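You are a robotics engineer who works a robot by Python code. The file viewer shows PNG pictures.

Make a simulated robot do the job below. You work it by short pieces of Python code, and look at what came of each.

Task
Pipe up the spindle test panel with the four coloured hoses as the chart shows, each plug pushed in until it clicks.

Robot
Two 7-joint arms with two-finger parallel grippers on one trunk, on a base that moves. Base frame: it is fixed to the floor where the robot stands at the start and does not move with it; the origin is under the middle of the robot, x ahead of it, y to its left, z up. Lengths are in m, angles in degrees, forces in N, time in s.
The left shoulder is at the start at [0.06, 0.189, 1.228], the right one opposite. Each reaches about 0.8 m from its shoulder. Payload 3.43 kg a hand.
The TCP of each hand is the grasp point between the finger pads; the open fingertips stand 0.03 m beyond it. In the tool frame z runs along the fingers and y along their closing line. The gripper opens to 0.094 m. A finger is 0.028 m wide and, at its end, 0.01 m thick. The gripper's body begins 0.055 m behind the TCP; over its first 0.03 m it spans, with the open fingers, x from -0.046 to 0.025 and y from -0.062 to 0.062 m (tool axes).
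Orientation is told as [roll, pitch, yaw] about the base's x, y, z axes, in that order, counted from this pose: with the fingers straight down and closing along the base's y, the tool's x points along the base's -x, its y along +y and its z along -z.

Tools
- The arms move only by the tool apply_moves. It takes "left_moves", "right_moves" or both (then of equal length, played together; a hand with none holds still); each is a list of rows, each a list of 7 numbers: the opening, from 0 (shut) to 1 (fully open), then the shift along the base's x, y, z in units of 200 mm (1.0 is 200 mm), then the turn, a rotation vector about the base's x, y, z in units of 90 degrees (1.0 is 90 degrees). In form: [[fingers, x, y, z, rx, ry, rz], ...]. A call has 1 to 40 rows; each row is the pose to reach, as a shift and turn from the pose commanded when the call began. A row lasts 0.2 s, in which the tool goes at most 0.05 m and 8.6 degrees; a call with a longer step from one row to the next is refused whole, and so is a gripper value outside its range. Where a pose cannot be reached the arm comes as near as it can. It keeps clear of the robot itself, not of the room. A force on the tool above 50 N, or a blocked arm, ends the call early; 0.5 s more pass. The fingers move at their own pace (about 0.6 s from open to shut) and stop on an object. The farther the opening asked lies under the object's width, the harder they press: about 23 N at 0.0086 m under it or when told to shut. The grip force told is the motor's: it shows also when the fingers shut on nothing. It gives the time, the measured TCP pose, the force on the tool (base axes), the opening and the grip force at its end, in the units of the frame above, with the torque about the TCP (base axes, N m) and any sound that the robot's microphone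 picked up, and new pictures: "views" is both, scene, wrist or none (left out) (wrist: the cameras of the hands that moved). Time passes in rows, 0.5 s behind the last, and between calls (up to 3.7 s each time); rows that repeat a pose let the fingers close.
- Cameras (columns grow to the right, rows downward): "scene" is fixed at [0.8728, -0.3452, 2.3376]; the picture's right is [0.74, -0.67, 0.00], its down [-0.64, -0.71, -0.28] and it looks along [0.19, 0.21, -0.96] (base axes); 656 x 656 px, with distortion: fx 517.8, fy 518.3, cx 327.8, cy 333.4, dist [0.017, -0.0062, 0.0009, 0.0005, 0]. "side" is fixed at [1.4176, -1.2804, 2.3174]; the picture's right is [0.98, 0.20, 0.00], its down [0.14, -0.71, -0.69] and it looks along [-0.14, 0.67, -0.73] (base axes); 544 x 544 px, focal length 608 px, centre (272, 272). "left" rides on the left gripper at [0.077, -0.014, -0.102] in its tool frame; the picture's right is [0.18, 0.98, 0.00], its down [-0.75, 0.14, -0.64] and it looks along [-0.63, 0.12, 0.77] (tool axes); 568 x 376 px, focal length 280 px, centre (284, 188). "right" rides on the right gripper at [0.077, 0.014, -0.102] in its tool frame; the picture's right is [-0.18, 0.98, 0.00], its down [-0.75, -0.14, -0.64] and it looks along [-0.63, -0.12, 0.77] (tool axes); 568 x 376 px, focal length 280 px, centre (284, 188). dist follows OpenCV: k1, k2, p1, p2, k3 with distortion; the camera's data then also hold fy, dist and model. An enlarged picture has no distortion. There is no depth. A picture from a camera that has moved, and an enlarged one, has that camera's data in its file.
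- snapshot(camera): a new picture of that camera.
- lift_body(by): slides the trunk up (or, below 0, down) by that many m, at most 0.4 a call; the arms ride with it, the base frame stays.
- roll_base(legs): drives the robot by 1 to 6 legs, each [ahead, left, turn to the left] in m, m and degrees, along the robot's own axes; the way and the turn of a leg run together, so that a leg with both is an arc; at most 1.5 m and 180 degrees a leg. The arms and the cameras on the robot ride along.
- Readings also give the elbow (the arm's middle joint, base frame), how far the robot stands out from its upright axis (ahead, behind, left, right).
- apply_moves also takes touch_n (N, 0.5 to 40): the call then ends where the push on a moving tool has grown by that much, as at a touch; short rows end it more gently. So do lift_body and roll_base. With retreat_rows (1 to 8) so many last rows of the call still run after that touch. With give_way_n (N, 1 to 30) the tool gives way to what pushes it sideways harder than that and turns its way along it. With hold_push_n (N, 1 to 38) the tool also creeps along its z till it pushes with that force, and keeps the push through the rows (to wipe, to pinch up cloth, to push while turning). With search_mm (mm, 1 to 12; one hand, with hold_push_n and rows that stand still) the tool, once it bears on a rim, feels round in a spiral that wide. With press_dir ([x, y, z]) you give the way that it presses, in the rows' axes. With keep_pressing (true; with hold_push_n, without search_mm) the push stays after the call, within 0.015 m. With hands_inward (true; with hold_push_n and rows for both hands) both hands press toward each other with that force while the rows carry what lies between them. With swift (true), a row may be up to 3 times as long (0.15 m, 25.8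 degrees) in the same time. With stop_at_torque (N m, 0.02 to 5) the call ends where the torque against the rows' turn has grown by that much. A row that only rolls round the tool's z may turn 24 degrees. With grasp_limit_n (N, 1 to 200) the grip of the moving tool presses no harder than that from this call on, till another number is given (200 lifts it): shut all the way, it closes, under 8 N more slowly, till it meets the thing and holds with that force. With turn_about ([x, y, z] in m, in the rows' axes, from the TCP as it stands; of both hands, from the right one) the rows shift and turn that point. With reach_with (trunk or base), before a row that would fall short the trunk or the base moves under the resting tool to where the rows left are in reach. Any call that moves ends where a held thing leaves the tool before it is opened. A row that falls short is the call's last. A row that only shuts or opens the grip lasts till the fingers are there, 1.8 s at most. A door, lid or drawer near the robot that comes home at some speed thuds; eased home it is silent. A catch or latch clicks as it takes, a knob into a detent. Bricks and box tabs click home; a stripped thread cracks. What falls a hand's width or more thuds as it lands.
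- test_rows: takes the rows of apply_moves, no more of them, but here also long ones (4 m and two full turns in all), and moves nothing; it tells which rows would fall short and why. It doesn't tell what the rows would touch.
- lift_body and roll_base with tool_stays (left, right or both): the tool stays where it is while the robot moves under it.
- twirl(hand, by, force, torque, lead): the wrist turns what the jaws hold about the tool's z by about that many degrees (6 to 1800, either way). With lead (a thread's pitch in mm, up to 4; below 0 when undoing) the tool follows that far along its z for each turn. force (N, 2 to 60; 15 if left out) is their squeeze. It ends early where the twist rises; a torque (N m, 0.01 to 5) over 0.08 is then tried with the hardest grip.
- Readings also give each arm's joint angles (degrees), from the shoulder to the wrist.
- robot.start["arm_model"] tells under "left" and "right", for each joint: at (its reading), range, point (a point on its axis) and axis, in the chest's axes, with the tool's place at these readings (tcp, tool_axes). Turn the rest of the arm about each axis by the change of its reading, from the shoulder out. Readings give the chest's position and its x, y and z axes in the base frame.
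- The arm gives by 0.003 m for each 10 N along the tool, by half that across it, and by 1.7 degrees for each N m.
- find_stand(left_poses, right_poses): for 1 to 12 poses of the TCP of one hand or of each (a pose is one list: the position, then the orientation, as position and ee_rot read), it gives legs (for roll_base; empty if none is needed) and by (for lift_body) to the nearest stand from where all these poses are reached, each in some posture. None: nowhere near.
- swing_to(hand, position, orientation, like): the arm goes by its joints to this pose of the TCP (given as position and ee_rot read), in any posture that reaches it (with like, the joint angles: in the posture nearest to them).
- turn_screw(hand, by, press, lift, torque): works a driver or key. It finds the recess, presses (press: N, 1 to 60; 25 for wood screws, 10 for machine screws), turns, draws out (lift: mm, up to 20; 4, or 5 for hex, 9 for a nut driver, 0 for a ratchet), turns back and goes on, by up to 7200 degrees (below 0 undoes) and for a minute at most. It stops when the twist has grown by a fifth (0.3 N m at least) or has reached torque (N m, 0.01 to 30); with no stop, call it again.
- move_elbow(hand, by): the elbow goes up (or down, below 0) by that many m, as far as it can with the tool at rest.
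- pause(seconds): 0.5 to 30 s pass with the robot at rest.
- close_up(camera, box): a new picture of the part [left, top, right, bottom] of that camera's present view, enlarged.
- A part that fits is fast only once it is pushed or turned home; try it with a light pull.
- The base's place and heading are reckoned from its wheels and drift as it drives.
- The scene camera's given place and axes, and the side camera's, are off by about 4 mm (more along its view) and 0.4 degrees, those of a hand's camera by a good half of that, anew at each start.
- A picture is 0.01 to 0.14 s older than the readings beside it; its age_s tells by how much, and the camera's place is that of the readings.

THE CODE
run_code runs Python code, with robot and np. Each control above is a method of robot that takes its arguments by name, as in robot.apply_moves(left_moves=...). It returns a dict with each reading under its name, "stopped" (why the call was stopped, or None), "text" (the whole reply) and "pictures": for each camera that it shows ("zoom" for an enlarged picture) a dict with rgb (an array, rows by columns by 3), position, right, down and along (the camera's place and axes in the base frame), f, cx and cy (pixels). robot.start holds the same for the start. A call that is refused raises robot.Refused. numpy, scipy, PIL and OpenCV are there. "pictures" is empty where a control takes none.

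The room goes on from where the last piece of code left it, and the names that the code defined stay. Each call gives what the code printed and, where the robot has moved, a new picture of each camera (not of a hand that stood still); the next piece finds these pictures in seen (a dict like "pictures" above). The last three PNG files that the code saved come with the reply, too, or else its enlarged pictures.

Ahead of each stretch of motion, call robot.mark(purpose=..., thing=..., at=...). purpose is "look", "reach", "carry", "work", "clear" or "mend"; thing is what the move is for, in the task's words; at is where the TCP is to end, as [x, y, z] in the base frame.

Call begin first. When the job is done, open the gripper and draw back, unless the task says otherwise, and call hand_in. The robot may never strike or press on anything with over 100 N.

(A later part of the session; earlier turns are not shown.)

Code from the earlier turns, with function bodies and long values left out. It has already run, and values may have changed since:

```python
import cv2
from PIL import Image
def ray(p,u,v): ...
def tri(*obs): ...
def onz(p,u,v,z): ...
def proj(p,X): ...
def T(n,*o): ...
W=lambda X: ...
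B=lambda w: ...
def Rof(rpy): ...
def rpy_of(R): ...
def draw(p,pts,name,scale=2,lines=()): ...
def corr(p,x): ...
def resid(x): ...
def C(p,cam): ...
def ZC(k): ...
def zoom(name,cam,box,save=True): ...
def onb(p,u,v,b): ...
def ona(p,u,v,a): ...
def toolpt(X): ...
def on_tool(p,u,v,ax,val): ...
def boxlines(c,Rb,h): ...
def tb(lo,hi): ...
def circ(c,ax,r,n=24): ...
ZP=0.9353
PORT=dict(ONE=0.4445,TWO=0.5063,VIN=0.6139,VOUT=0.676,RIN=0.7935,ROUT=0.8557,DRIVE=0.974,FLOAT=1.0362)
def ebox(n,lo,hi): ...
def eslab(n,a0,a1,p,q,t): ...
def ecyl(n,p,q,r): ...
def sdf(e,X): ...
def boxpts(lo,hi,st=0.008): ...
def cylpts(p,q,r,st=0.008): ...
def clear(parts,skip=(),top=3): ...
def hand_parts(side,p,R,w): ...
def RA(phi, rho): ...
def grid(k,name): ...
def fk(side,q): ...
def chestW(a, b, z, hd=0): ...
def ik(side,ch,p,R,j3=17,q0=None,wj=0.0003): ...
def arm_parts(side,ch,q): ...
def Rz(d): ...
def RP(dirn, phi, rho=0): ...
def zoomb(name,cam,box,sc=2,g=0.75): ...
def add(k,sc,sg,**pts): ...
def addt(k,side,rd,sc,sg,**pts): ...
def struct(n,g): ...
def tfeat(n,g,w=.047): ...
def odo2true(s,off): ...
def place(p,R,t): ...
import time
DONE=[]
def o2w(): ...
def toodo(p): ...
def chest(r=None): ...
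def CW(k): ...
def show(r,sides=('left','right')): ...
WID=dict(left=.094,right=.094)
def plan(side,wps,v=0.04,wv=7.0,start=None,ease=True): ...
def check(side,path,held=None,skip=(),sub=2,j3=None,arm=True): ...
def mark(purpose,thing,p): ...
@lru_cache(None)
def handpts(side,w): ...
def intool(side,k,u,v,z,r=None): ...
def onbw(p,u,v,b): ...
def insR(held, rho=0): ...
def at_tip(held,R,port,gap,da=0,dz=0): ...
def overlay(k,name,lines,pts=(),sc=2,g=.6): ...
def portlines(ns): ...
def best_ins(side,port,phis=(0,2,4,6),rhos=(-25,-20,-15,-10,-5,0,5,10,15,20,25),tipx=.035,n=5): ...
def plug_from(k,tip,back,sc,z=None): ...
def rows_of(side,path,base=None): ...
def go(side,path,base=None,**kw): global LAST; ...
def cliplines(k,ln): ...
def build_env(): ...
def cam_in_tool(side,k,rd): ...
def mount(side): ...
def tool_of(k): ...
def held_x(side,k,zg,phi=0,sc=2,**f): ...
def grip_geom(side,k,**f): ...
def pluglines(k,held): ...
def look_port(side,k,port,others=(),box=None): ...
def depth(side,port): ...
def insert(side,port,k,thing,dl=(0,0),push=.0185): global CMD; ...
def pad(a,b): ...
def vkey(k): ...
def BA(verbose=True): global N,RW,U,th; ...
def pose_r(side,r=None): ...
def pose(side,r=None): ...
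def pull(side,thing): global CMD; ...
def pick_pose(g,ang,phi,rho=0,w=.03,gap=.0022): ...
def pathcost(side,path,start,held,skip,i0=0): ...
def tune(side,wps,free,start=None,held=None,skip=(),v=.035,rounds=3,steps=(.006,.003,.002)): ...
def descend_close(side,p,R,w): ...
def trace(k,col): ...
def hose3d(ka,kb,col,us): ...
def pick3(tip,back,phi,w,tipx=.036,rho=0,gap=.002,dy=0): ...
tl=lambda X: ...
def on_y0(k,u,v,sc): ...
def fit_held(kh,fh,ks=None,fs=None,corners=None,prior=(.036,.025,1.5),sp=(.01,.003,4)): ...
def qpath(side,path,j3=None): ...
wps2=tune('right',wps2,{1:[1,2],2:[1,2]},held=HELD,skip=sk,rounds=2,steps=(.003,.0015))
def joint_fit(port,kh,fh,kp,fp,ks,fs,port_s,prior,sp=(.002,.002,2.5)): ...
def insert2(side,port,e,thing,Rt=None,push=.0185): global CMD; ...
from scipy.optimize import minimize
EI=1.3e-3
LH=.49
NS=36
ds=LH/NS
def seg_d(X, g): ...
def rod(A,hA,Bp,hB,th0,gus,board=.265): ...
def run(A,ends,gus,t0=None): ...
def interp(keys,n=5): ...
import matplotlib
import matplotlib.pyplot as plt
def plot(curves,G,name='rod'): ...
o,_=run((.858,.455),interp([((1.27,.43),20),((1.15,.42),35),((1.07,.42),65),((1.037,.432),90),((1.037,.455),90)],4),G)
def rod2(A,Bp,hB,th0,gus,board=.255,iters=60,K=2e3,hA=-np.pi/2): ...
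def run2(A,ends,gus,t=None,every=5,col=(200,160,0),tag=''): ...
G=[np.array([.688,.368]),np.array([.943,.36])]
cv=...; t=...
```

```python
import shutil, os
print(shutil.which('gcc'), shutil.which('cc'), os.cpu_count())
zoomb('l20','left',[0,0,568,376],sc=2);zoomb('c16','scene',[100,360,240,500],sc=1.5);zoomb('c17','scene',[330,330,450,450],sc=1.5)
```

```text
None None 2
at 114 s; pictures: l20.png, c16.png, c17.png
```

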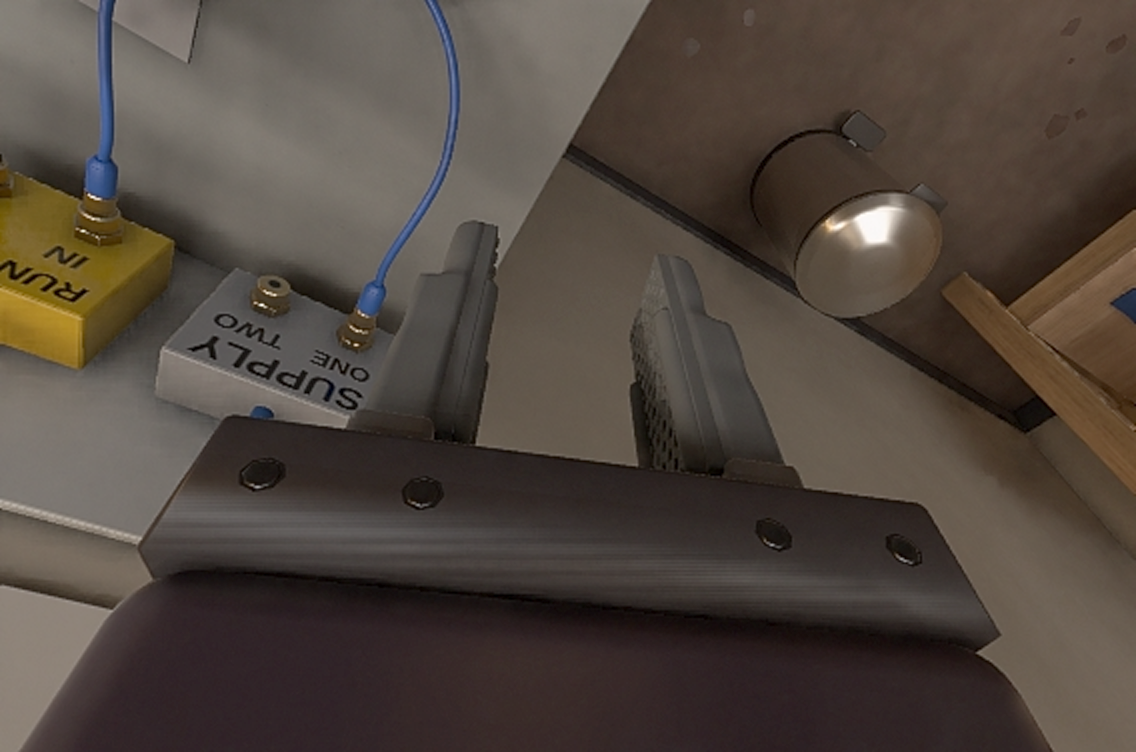

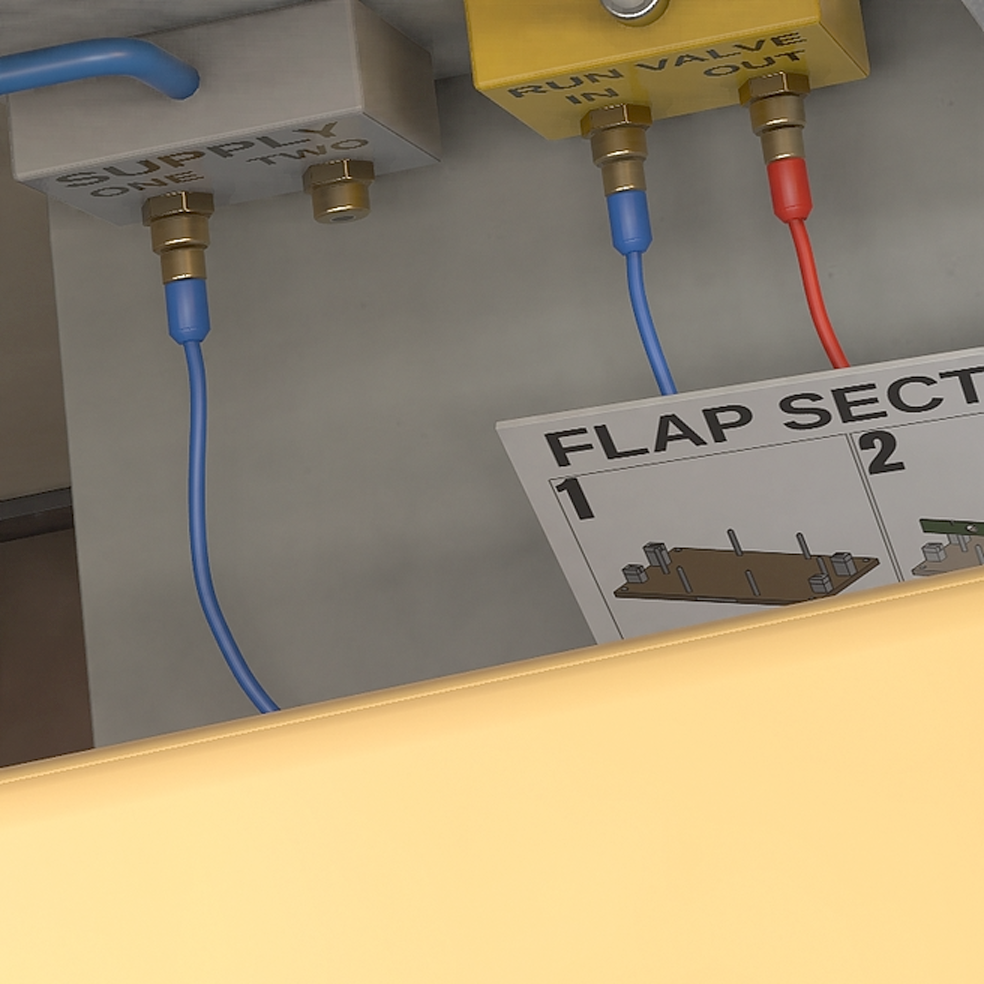

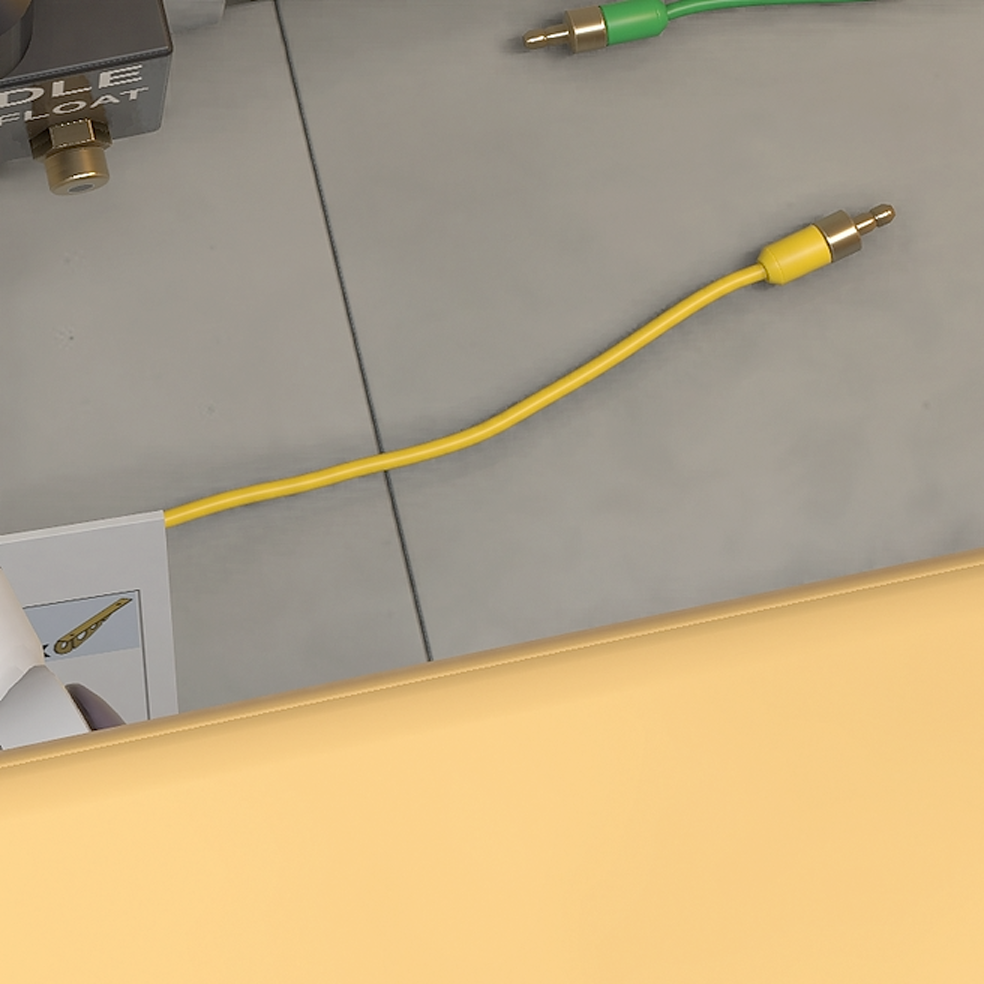

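```python
src='''
import numpy as np, copy
ZB=.8585;NS=24;LH=.488;ds=LH/NS;RH=.003
def cr(a,b):return np.stack([a[...,1]*b[...,2]-a[...,2]*b[...,1],a[...,2]*b[...,0]-a[...,0]*b[...,2],a[...,0]*b[...,1]-a[...,1]*b[...,0]],-1)
def dot(a,b):return (a*b).sum(-1)
def segseg(p,d,q,e):
    r=p-q;a=dot(d,d);ee=dot(e,e);f=dot(e,r);c=dot(d,r);b=dot(d,e)
    s=np.clip((b*f-c*ee)/(a*ee-b*b+1e-14),0,1);t=np.clip((b*s+f)/ee,0,1);s=np.clip((b*t-c)/a,0,1)
    return s,t,r+s[...,None]*d-t[...,None]*e
C0=np.array([.822,.31,0])
GE=[np.array([[.695,.401,.86],[.695,.334,1.063]]),np.array([[.948,.401,.86],[.948,.334,1.063]]),np.array([[.613,.227,.86],[.613,.372,1.123]]),np.array([[1.032,.225,.86],[1.032,.371,1.123]])]
NB=np.array([0,.875,-.484])
class Sim:
    def __init__(s,EI=1.3e-3,w=.25,mu=.8,Fmax=.5,gj=1.):
        s.EI=EI;s.w=w;s.mu=mu;s.Fmax=Fmax;s.gj=gj;s.X=np.zeros((0,NS+3,3));s.V=s.X.copy();s.Th=np.zeros(0);s.sign=np.zeros(3);s.ft={};s.fp={};s.Fs=np.zeros(3);s.free=True;s.caps=[]
    def add(s,pts,tA,tB):
        pts=np.array(pts,float);from scipy.interpolate import CubicSpline
        u=np.r_[0,np.cumsum(np.linalg.norm(np.diff(pts,axis=0),axis=1))];c=CubicSpline(u,pts,bc_type=((1,np.array(tA,float)),(1,np.array(tB,float))))(np.linspace(0,u[-1],400))
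        l=np.r_[0,np.cumsum(np.linalg.norm(np.diff(c,axis=0),axis=1))];X=np.stack([np.interp(np.linspace(0,l[-1],NS+1),l,c[:,k]) for k in range(3)],1)
        X=np.r_[[X[0]-ds*np.array(tA)],X,[X[-1]+ds*np.array(tB)]];s.X=np.r_[s.X,[X]];s.V=np.zeros_like(s.X);s.Th=np.r_[s.Th,0];s.fp={};return l[-1]
    def fric(s,key,n,N,v,dt,new):
        f=s.ft.get(key,np.zeros(3))-200*dt*v;f=f-n*(f@n);m=np.sqrt(f@f);mx=s.mu*N
        if m>mx:f=f*(mx/m)
        new[key]=f;return n*N+f
    def fplane(s,key,n,N,V,dt):
        f=s.fp.get(key,0)-100*dt*V;f=f-dot(f,n)[...,None]*n;m=np.sqrt(dot(f,f))+1e-12;f=f*np.minimum(1,s.mu*N/m)[...,None];s.fp[key]=f;return f+N[...,None]*n
    def run(s,T,moves=None,dt=4e-4):
        # moves: {rod:(end, keys)} keys: (back point, outward plug direction, spin)
        m=1.5e-3;n=int(T/dt);X=s.X;V=s.V;R=len(X);peak=0
        tr={}
        for r,(end,keys) in (moves or {}).items():
            from scipy.interpolate import PchipInterpolator
            Y=np.array([np.r_[k[0],k[1],k[2]] for k in keys]);u=np.r_[0,np.cumsum(np.linalg.norm(np.diff(Y[:,:3],axis=0),axis=1)+.06*np.linalg.norm(np.diff(Y[:,3:],axis=0),axis=1)+1e-4)]
            y=PchipInterpolator(u,Y)(np.linspace(0,u[-1],n+1));y[:,3:6]/=np.linalg.norm(y[:,3:6],axis=1)[:,None];tr[r]=(end,y)
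        for it in range(n):
            e=X[:,1:]-X[:,:-1];L=np.sqrt(dot(e,e));t=e/L[...,None]
            g=(5000*np.clip(L-ds,-.002,.002)+.6*dot(V[:,1:]-V[:,:-1],t))[...,None]*t
            c=dot(t[:,:-1],t[:,1:])[...,None];kb=2*cr(t[:,:-1],t[:,1:])/(1+c);k=np.full((NS+1,1),s.EI/ds);k[0]*=2;k[-1]*=2;k=k*2/(1+c)
            g[:,:-1]-=k*(t[:,1:]-c*t[:,:-1])/ds;g[:,1:]-=k*(t[:,:-1]-c*t[:,1:])/ds
            dm=np.zeros_like(e);dm[:,:-1]+=kb/(2*ds);dm[:,1:]+=kb/(2*ds);g+=(s.gj*s.EI/LH*s.Th)[:,None,None]*dm
            F=np.zeros_like(X);F[:,:-1]+=g;F[:,1:]-=g;F[...,2]-=s.w*ds
            F+=s.fplane('z',np.array([0,0,1.]),300*np.maximum(ZB+RH-X[...,2],0),V,dt)
            cs,sn=np.cos(s.sign[2]),np.sin(s.sign[2]);Rs=np.array([[cs,-sn,0],[sn,cs,0],[0,0,1]]);cen=C0+[s.sign[0],s.sign[1],0]
            Xl=(X-cen)@Rs+C0;d=(Xl-[0,.229,.86])@NB;ins=(Xl[...,0]>.613)&(Xl[...,0]<1.032)&(Xl[...,2]<1.123)&(d>-.01)
            Fb=s.fplane('b',Rs@NB,300*np.maximum(RH-d,0)*ins,V,dt);F+=Fb;W=-Fb.sum((0,1));M=-((X[...,0]-cen[0])*Fb[...,1]-(X[...,1]-cen[1])*Fb[...,0]).sum()
            pen=np.maximum(X[...,1]-.508,0);F[...,1]-=300*pen*(X[...,2]>.905)*(X[...,0]<1.07)
            new={};P=X[:,1:-2];D=e[:,1:-1]
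            E=np.array([(gq-C0)@Rs.T+cen for gq in GE]+s.caps);rad=np.array([.005]*4+[.011]*len(s.caps))
            if it%10==0:
                ss,tt,dv=segseg(P[:,:,None],D[:,:,None],E[None,None,:,0],(E[:,1]-E[:,0])[None,None]);dd=np.sqrt(dot(dv,dv))
                near=[(r,j,int(dd[r,:,j].argmin())) for r in range(R) for j in range(len(E)) if dd[r,:,j].min()<rad[j]+.002]
                nh=[]
                for r in range(R):
                    for q in range(r+1,R):
                        if np.any(P[r].min(0)>P[q].max(0)+.03) or np.any(P[q].min(0)>P[r].max(0)+.03):continue
                        ss,tt,dv=segseg(P[r][:,None],D[r][:,None],P[q][None],D[q][None]);dd=dot(dv,dv);i,j=np.unravel_index(dd.argmin(),dd.shape)
                        if dd[i,j]<.008**2:nh.append((r,q,i,j))
            for r,j,i in near:
                a,b,dv=segseg(P[r,i],D[r,i],E[j,0],E[j,1]-E[j,0]);dl=np.sqrt(dv@dv)
                if dl<rad[j]:
                    v=V[r,i+1]*(1-a)+V[r,i+2]*a;f=s.fric((r,j),dv/dl,800*(rad[j]-dl),v,dt,new);F[r,i+1]+=f*(1-a);F[r,i+2]+=f*a
                    if j<4:x=P[r,i]+a*D[r,i]-cen;W=W-f;M-=x[0]*f[1]-x[1]*f[0]
            for r,q,i,j in nh:
                a,b,dv=segseg(P[r,i],D[r,i],P[q,j],D[q,j]);dl=np.sqrt(dv@dv)
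                if dl<2*RH:
                    v=V[r,i+1]*(1-a)+V[r,i+2]*a-V[q,j+1]*(1-b)-V[q,j+2]*b;f=s.fric(('h',r,q),dv/dl,600*(2*RH-dl),v,dt,new)
                    F[r,i+1]+=f*(1-a);F[r,i+2]+=f*a;F[q,j+1]-=f*(1-b);F[q,j+2]-=f*b
            s.ft=new;s.Fs+=.01*(np.array([W[0],W[1],M/.135])-s.Fs);u=np.sqrt(s.Fs@s.Fs);peak=max(peak,u)
            if s.free and u>s.Fmax:s.sign+=s.Fs/u*min((u-s.Fmax)*1.5,.15)*dt*[1,1,1/.135]
            V+=dt*(F/m-6*V);V[:,:2]=0;V[:,-2:]=0
            for r,(end,y) in tr.items():
                i0,i1=(-2,-1) if end else (1,0);V[r,i0]=(y[it+1,:3]-X[r,i0])/dt;V[r,i1]=(y[it+1,:3]+ds*y[it+1,3:6]-X[r,i1])/dt;s.Th[r]+=y[it+1,6]-y[it,6]
            s.Th+=dt*dot(dm,V[:,1:]-V[:,:-1]).sum(1);X+=dt*V
        s.peak=peak;s.F=F;return s
    def corners(s):
        cs,sn=np.cos(s.sign[2]),np.sin(s.sign[2]);Rs=np.array([[cs,-sn,0],[sn,cs,0],[0,0,1]]);return [(g-C0)@Rs.T+C0+[s.sign[0],s.sign[1],0] for g in GE]
    def copy(s):return copy.deepcopy(s)
'''
open('rodsim.py','w').write(src)
import importlib,sys;sys.path.insert(0,'.');import rodsim;importlib.reload(rodsim)
from rodsim import Sim
def dirv(yaw,pit=0):y=np.radians(yaw);p=np.radians(pit);return np.array([np.cos(y)*np.cos(p),np.sin(y)*np.cos(p),-np.sin(p)])
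BK=.455
def view(sims,name,cols=((200,160,0),(255,0,0),(0,150,0),(0,0,255))):
    im=np.full((900,1300,3),255,np.uint8)
    q1=lambda p:(int((p[0]-.40)*1300),int((.53-p[1])*1300));q2=lambda p:(int((p[0]-.40)*1300),int(890-(p[2]-.85)*1300))
    for q in(q1,q2):
        for s in sims:
            for X,c in zip(s.X,cols):cv2.polylines(im,[np.array([q(p) for p in X])],False,c,2 if s is sims[-1] else 1,cv2.LINE_AA)
        c=sims[-1].corners()
        for g in c:cv2.line(im,q(g[0]),q(g[1]),(0,0,0),2)
        cv2.line(im,q(c[2][1]),q(c[3][1]),(120,120,120),1);cv2.line(im,q(c[2][0]),q(c[3][0]),(120,120,120),1)
    Image.fromarray(im).save(name+'.png')
t0=time.time()
for w in(.12,.25,.5):
    s=Sim(w=w);s.free=False
    print(s.add([[.8577,BK,ZP],[.90,.405,.925],[1.05,.408,.89],[1.17,.41,.872],[1.286,.433,.8665]],[0,-1,0],dirv(5)))
    s.run(1.5);X=s.X[0];print(w,time.time()-t0,[(a,round(np.interp(a,X[3:,0],X[3:,1]),3),round(np.interp(a,X[3:,0],X[3:,2]),3)) for a in(.945,1.054,1.103,1.152,1.186)],s.Fs)
```

```text
0.4660968738419063
0.12 1.871694564819336 [(0.945, np.float64(0.383), np.float64(0.929)), (1.054, np.float64(0.382), np.float64(0.889)), (1.103, np.float64(0.391), np.float64(0.872)), (1.152, np.float64(0.404), np.float64(0.863)), (1.186, np.float64(0.413), np.float64(0.861))] [ 0.0367 -0.4116 -0.4057]
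0.4660968738419063
0.25 3.7223808765411377 [(0.945, np.float64(0.384), np.float64(0.927)), (1.054, np.float64(0.385), np.float64(0.884)), (1.103, np.float64(0.393), np.float64(0.868)), (1.152, np.float64(0.405), np.float64(0.862)), (1.186, np.float64(0.415), np.float64(0.862))] [ 0.0445 -0.4246 -0.4222]
0.4660968738419063
0.5 5.619449853897095 [(0.945, np.float64(0.389), np.float64(0.91)), (1.054, np.float64(0.406), np.float64(0.867)), (1.103, np.float64(0.413), np.float64(0.861)), (1.152, np.float64(0.419), np.float64(0.861)), (1.186, np.float64(0.423), np.float64(0.862))] [ 0.021  -0.441  -0.4235]
at 114 s; pictures: none, as the robot has not moved
```

```python
rodsim.LH=.474;rodsim.ds=.474/24
print('observed (1.054,.408,.891) (1.103,.410,.881) (1.152,.409,.874) (1.186,.413,.869)')
for w in(.03,.08,.15,.25):
    s=Sim(w=w);s.free=False
    s.add([[.8577,BK,ZP],[.90,.40,.925],[1.05,.403,.89],[1.17,.41,.872],[1.286,.433,.8665]],[0,-1,0],dirv(12))
    s.run(1.5);X=s.X[0];print(w,[(a,round(float(np.interp(a,X[3:,0],X[3:,1])),3),round(float(np.interp(a,X[3:,0],X[3:,2])),3)) for a in(.945,1.054,1.103,1.152,1.186)],s.Fs,s.F[0,-2:].sum(0))
```

```text
observed (1.054,.408,.891) (1.103,.410,.881) (1.152,.409,.874) (1.186,.413,.869)
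0.03 [(0.945, 0.387, 0.918), (1.054, 0.387, 0.895), (1.103, 0.394, 0.885), (1.152, 0.403, 0.876), (1.186, 0.41, 0.872)] [-0.0327 -0.2338 -0.2007] [ 0.0425 -0.004  -0.0053]
0.08 [(0.945, 0.388, 0.917), (1.054, 0.388, 0.891), (1.103, 0.394, 0.881), (1.152, 0.403, 0.874), (1.186, 0.41, 0.87)] [-0.039  -0.2337 -0.197 ] [ 0.0429 -0.0036 -0.0168]
0.15 [(0.945, 0.388, 0.915), (1.054, 0.389, 0.887), (1.103, 0.395, 0.877), (1.152, 0.404, 0.871), (1.186, 0.411, 0.868)] [-0.0423 -0.2279 -0.1895] [ 0.0355 -0.0044 -0.0314]
0.25 [(0.945, 0.389, 0.913), (1.054, 0.39, 0.882), (1.103, 0.396, 0.872), (1.152, 0.405, 0.866), (1.186, 0.411, 0.865)] [-0.0414 -0.217  -0.1795] [ 0.0157 -0.006  -0.0519]
at 114 s; pictures: none, as the robot has not moved
```

```python
def plugkey(p,R,held,spin=0):
    ax=R@held[1];return (p+R@held[0]-.0527*ax,ax,spin)
HR=(np.array([-.036,0,.0225]),np.array([-1.,0,0]))
redkeys=[(np.array([1.0844,.432,.8724]),dirv(10,11),0)]+[plugkey(np.array(p),R,HR,np.radians(sp)) for (p,R,w),sp in zip(wps2,(0,-2,-15,-25))]
redend=[redkeys[-1],(np.array([.9755,BK,ZP]),dirv(90),redkeys[-1][2])]
def base_state(mu,w=.08):
    s=Sim(w=w,mu=mu);s.free=False
    s.add([[.8577,BK,ZP],[.90,.40,.92],[1.05,.40,.888],[1.17,.41,.872],[1.283,.432,.8665]],[0,-1,0],dirv(14))
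    s.add([[.678,BK,ZP],[.72,.395,.935],[.82,.375,.94],[.945,.393,.932],[1.0844,.432,.8724]],[0,-1,0],dirv(10,11))
    s.run(1.2);return s
t0=time.time();BS={}
for mu in(.5,1.0):
    s0=base_state(mu);print('mu',mu,'before',s0.Fs)
    for Fm in(.6,.8):
        s=s0.copy();s.free=True;s.Fmax=Fm;s.run(2.5,{1:(1,redkeys)});s.run(.3);s.run(.6,{1:(1,redend)});s.run(.3)
        c=s.corners();print(mu,Fm,'tl',(c[2][1]-rodsim.GE[2][1])[:2],'tr',(c[3][1]-rodsim.GE[3][1])[:2],s.Fs,round(time.time()-t0));BS[mu,Fm]=s
view([s0,s],'rod1')
```

```text
mu 0.5 before [-0.0649 -0.3206 -0.2626]
0.5 0.6 tl [-0.0012 -0.0026] tr [-0.0014 -0.013 ] [ 0.0678 -0.0498 -0.0504] 9
0.5 0.8 tl [-0.0009 -0.0024] tr [-0.001  -0.0103] [ 0.0367 -0.1586 -0.126 ] 16
mu 1.0 before [-0.0883 -0.3226 -0.2507]
1.0 0.6 tl [-0.0035 -0.0025] tr [-0.0039 -0.0208] [ 0.0549 -0.0178 -0.0427] 24
1.0 0.8 tl [-0.0027 -0.0032] tr [-0.0029 -0.0144] [ 0.0971 -0.0036 -0.0505] 31
at 114 s; pictures: rod1.png
```

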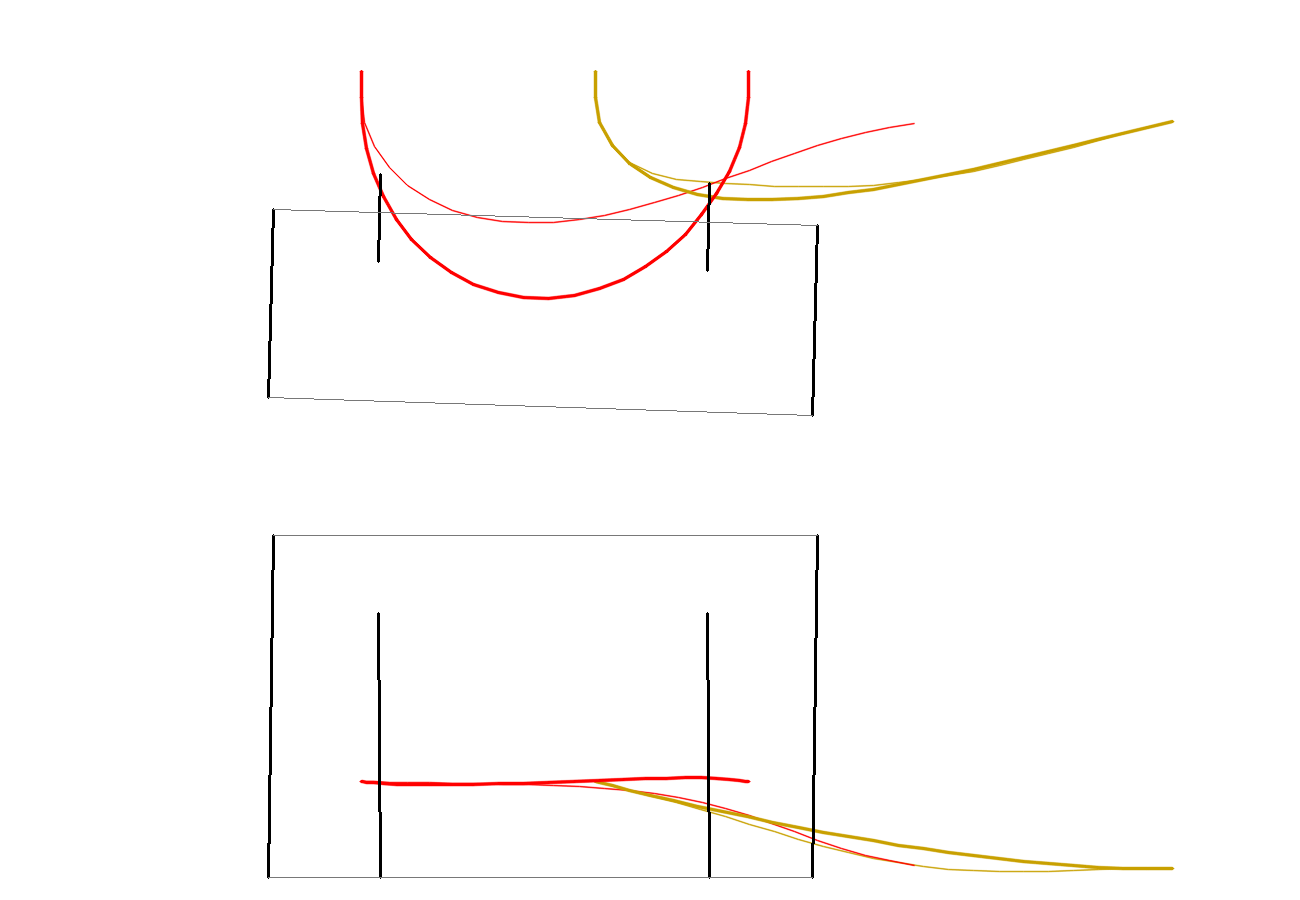

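```python
def state(mu,Fm):
    s=base_state(mu);s.free=True;s.Fmax=Fm;s.run(2.5,{1:(1,redkeys)});s.run(.3);s.run(.6,{1:(1,redend)})
    c=s.corners();print('calib',mu,Fm,(c[2][1]-rodsim.GE[2][1])[:2],(c[3][1]-rodsim.GE[3][1])[:2])
    tg=np.array([-.0075,-.0166,np.radians(-2.67)]);s0=s.sign.copy();s.free=False
    for k in range(1,11):s.sign=s0+(tg-s0)*k/10;s.run(.04)
    s.run(.3);s.free=True;s.caps=[np.array([[PORT[n],BK,ZP],[PORT[n],.5,ZP]]) for n in('DRIVE',)];s.caps=[];return s
def K(*rows):return [(np.array(r[:3],float),dirv(r[3],r[5] if len(r)>5 else 0),np.radians(r[4])) for r in rows]
def report(tag,s,r=0):
    c=s.corners();d=[(c[i][1]-rodsim.GE[i][1])[:2] for i in(2,3)];X=s.X[r]
    print(tag,'centre',(s.sign[:2]*1000).round(),'tl',(d[0]*1000).round(),'tr',(d[1]*1000).round(),'load',round(float(np.linalg.norm(s.Fs)),2),'peak',round(s.peak,2),'zmax',X[:,2].max().round(3),'bmin',X[:,1].min().round(3))
S1=state(1.0,.48)
y0=(1.283,.432,.8665,14,0);yE=[(1.0374,.432,ZP,90,15),(1.0374,BK,ZP,90,15)]
cand=dict(low=[y0,(1.24,.44,.93,20,0),(1.12,.44,.95,50,5),(1.06,.43,.94,80,12)],
 high=[y0,(1.24,.45,1.0,20,0),(1.14,.48,1.15,35,0),(1.07,.46,1.14,75,10),(1.05,.44,1.04,90,15)],
 higher=[y0,(1.24,.45,1.0,20,0),(1.12,.48,1.22,30,0),(1.04,.47,1.24,70,10),(1.05,.445,1.06,90,15)])
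OUT={}
for n,ks in cand.items():
    s=S1.copy();s.run(3.5,{0:(1,K(*ks,yE[0]))});pk=s.peak;s.run(.5,{0:(1,K(*yE))});s.run(.8);s.peak=pk;report(n,s);OUT[n]=s
view([OUT['low']],'rod1');view([OUT['high']],'rod2');view([OUT['higher']],'rod3')
```

```text
calib 1.0 0.48 [-0.0039 -0.0012] [-0.0046 -0.0255]
low centre [-25. -38.] tl [-13.  -8.] tr [-18. -69.] load 0.42 peak 0.49 zmax 0.933 bmin 0.279
high centre [-13. -38.] tl [2. 0.] tr [ -6. -79.] load 0.38 peak 0.51 zmax 0.943 bmin 0.276
higher centre [-11. -31.] tl [1. 1.] tr [ -4. -66.] load 0.38 peak 0.56 zmax 0.969 bmin 0.28
at 114 s; pictures: rod1.png, rod2.png, rod3.png
```

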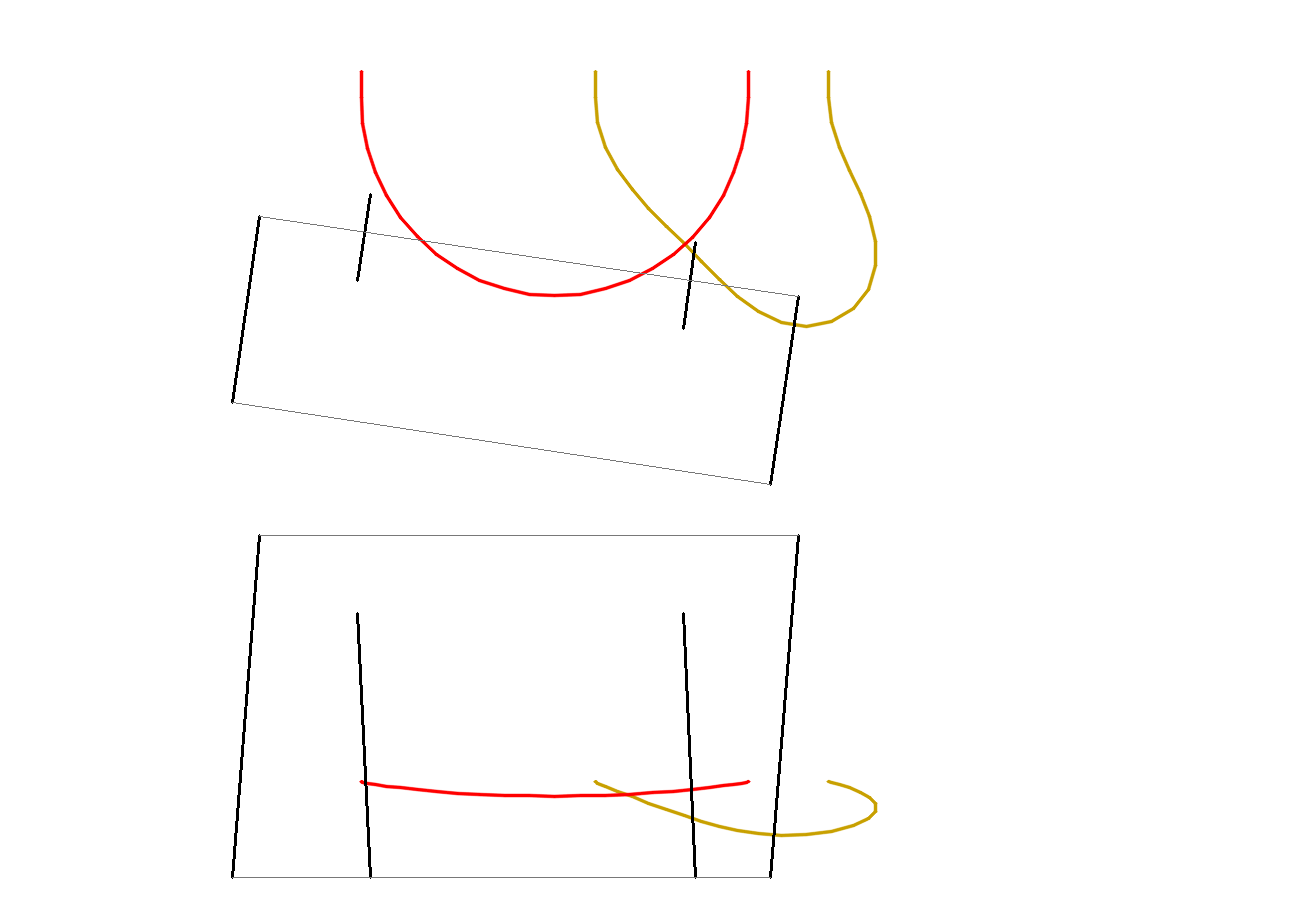

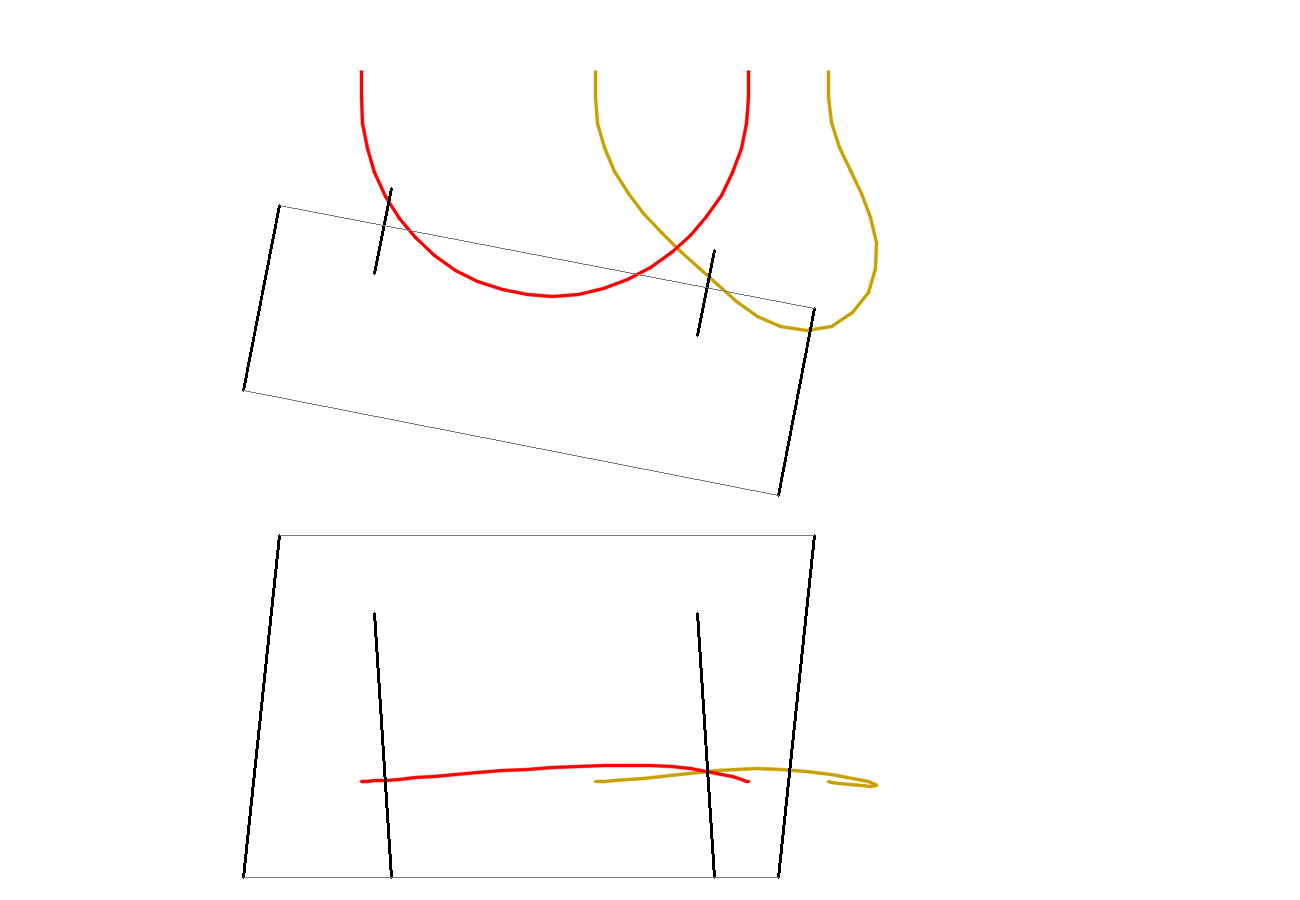

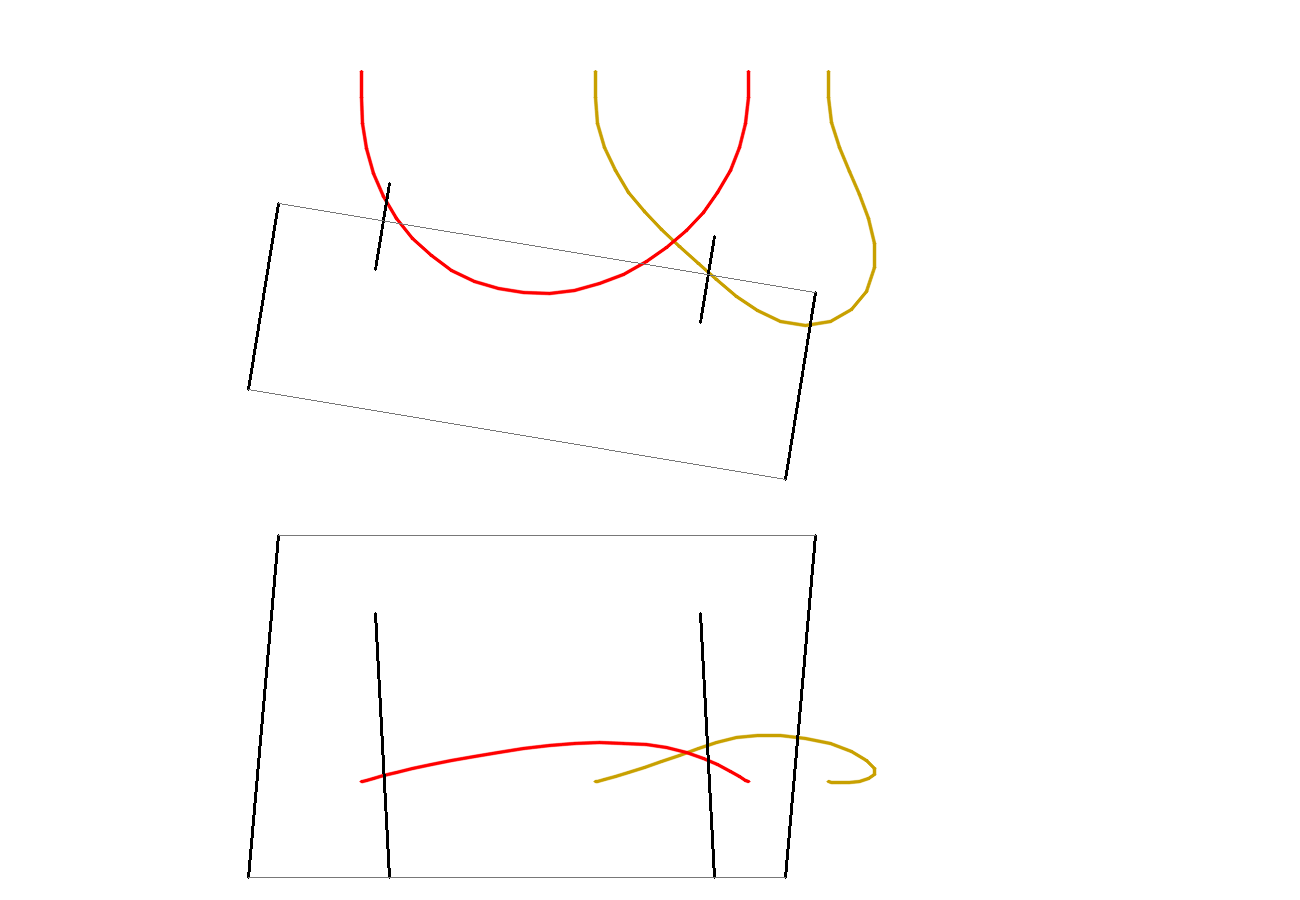

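```python
import inspect
print(pose('right')); print(CMD); print(WID); print(DONE)
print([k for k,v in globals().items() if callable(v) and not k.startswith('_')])
k=robot.snapshot(camera='scene')['pictures']['scene']
from PIL import Image
Image.fromarray(k['rgb']).resize((1312,1312),Image.LANCZOS).save('now_scene.png')
k=robot.snapshot(camera='side')['pictures']['side']
Image.fromarray(k['rgb']).resize((1088,1088),Image.LANCZOS).save('now_side.png')
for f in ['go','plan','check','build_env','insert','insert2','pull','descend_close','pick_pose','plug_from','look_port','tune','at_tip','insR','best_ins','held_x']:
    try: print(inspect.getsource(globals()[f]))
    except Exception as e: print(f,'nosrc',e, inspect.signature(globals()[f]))
```

```text
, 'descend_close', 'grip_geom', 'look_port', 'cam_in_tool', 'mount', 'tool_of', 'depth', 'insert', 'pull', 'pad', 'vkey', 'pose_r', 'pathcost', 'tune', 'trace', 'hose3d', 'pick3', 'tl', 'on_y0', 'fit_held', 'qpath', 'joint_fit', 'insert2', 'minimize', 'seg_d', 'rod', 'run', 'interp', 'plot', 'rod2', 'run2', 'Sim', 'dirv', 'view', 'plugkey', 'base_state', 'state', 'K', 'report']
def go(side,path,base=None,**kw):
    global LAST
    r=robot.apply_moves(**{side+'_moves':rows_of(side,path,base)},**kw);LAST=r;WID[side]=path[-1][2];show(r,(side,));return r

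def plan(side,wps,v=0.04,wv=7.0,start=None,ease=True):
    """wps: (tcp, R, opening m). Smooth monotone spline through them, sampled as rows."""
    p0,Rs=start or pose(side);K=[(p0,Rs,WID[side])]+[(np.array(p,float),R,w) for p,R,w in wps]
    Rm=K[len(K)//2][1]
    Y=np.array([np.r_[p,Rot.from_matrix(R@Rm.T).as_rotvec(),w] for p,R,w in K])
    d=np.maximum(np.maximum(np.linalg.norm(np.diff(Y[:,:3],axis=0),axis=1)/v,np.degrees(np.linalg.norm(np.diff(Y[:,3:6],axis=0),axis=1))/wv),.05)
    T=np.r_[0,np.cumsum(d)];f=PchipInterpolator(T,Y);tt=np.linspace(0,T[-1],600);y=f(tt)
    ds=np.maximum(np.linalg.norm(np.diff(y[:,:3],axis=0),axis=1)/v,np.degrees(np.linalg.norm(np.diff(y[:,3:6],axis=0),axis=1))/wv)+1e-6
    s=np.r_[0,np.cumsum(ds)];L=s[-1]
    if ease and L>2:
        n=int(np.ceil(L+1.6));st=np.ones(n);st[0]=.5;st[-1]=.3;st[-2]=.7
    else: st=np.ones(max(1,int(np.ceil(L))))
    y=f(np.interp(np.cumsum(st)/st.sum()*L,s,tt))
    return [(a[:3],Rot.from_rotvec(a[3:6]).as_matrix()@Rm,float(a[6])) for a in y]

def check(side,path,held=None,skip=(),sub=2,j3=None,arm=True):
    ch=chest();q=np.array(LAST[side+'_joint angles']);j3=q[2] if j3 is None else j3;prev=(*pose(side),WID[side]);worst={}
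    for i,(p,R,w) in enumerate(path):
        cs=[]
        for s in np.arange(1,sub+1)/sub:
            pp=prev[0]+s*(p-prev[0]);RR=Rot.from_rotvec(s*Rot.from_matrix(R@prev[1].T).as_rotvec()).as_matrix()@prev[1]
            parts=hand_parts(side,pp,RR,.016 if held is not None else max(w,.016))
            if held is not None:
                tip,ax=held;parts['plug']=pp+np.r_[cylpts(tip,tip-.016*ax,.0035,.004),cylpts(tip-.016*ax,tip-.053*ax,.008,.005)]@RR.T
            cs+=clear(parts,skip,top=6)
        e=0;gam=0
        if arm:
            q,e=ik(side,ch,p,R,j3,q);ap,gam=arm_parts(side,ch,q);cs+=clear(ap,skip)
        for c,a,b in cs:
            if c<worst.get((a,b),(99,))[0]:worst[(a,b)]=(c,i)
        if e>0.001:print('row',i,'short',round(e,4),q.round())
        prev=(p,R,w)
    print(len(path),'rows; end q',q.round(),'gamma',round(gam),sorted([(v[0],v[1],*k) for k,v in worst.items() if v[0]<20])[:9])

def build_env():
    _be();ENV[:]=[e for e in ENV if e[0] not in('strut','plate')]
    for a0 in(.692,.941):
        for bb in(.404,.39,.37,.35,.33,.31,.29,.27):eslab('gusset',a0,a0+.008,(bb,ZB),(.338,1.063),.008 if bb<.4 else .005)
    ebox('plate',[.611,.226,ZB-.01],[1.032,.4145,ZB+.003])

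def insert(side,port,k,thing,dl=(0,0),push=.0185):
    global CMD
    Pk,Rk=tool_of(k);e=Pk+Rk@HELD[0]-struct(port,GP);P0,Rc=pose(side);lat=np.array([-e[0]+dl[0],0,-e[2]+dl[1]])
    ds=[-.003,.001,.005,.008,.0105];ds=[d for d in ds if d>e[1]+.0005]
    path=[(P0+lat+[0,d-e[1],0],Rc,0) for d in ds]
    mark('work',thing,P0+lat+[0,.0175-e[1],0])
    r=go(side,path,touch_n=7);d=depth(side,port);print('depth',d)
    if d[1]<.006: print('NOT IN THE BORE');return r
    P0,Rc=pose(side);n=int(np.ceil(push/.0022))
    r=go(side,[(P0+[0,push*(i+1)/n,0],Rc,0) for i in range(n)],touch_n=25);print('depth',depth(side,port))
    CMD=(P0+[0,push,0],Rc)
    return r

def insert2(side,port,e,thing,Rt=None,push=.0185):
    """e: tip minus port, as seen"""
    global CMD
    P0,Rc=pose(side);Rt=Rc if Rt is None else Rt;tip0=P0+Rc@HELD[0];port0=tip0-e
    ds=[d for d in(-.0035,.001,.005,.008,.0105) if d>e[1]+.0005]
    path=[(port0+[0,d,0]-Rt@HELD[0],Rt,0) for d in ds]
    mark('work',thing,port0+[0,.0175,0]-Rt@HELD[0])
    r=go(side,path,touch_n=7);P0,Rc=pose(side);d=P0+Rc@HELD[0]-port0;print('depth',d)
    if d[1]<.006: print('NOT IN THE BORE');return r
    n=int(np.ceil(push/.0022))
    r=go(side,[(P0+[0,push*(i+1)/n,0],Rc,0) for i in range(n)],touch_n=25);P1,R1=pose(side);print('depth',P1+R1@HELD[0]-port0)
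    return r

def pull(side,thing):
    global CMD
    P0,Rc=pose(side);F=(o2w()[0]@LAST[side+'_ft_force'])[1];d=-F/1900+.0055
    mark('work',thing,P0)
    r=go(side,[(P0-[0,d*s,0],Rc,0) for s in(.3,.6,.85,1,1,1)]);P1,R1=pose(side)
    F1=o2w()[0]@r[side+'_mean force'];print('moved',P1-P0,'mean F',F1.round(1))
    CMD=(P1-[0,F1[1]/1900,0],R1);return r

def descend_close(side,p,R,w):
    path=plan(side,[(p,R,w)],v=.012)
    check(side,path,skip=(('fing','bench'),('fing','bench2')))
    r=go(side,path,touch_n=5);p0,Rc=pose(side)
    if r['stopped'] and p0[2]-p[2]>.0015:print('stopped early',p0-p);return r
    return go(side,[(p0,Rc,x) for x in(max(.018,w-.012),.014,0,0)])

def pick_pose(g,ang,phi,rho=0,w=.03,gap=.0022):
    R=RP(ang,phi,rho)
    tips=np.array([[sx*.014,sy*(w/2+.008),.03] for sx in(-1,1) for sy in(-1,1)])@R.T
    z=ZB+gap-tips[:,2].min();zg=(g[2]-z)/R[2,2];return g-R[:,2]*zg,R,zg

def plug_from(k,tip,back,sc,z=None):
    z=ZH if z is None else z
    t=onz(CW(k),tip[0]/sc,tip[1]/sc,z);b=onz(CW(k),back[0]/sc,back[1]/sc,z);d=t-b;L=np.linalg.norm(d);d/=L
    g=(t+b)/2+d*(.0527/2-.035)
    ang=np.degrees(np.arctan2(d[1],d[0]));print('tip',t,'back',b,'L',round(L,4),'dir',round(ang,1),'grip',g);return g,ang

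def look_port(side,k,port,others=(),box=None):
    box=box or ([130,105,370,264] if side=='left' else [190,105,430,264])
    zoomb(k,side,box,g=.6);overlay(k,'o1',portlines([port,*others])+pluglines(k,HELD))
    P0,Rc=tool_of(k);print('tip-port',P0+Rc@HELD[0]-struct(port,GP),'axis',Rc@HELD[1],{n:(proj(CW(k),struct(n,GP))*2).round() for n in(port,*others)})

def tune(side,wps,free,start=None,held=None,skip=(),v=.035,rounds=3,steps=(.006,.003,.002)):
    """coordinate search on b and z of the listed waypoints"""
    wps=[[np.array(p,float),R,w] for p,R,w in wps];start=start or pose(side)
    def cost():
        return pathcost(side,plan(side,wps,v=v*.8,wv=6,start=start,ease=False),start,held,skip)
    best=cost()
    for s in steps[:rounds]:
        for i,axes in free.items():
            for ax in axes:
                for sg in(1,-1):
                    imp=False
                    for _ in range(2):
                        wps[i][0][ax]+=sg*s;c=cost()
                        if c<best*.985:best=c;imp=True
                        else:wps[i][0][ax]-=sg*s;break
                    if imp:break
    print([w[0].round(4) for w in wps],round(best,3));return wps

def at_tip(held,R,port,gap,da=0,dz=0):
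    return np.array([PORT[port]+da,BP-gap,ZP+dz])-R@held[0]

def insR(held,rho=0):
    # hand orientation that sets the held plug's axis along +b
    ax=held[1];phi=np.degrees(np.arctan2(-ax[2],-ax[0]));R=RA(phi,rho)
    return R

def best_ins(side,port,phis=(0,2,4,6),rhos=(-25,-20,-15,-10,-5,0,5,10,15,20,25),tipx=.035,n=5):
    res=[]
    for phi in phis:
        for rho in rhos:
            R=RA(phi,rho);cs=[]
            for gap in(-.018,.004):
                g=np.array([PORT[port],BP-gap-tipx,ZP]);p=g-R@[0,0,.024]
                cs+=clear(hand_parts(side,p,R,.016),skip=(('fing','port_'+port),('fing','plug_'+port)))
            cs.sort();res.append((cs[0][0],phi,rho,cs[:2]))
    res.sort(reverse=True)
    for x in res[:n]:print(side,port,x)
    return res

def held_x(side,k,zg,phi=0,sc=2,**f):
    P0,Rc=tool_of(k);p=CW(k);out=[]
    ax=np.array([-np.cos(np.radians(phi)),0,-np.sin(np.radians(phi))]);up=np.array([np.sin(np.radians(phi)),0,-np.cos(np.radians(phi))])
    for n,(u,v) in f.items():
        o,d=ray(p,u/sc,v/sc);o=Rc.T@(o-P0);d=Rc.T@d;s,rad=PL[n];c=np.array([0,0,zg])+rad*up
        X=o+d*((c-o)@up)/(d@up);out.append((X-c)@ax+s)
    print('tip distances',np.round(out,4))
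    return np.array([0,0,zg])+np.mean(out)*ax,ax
at 114 s; pictures: now_scene.png, now_side.png
```

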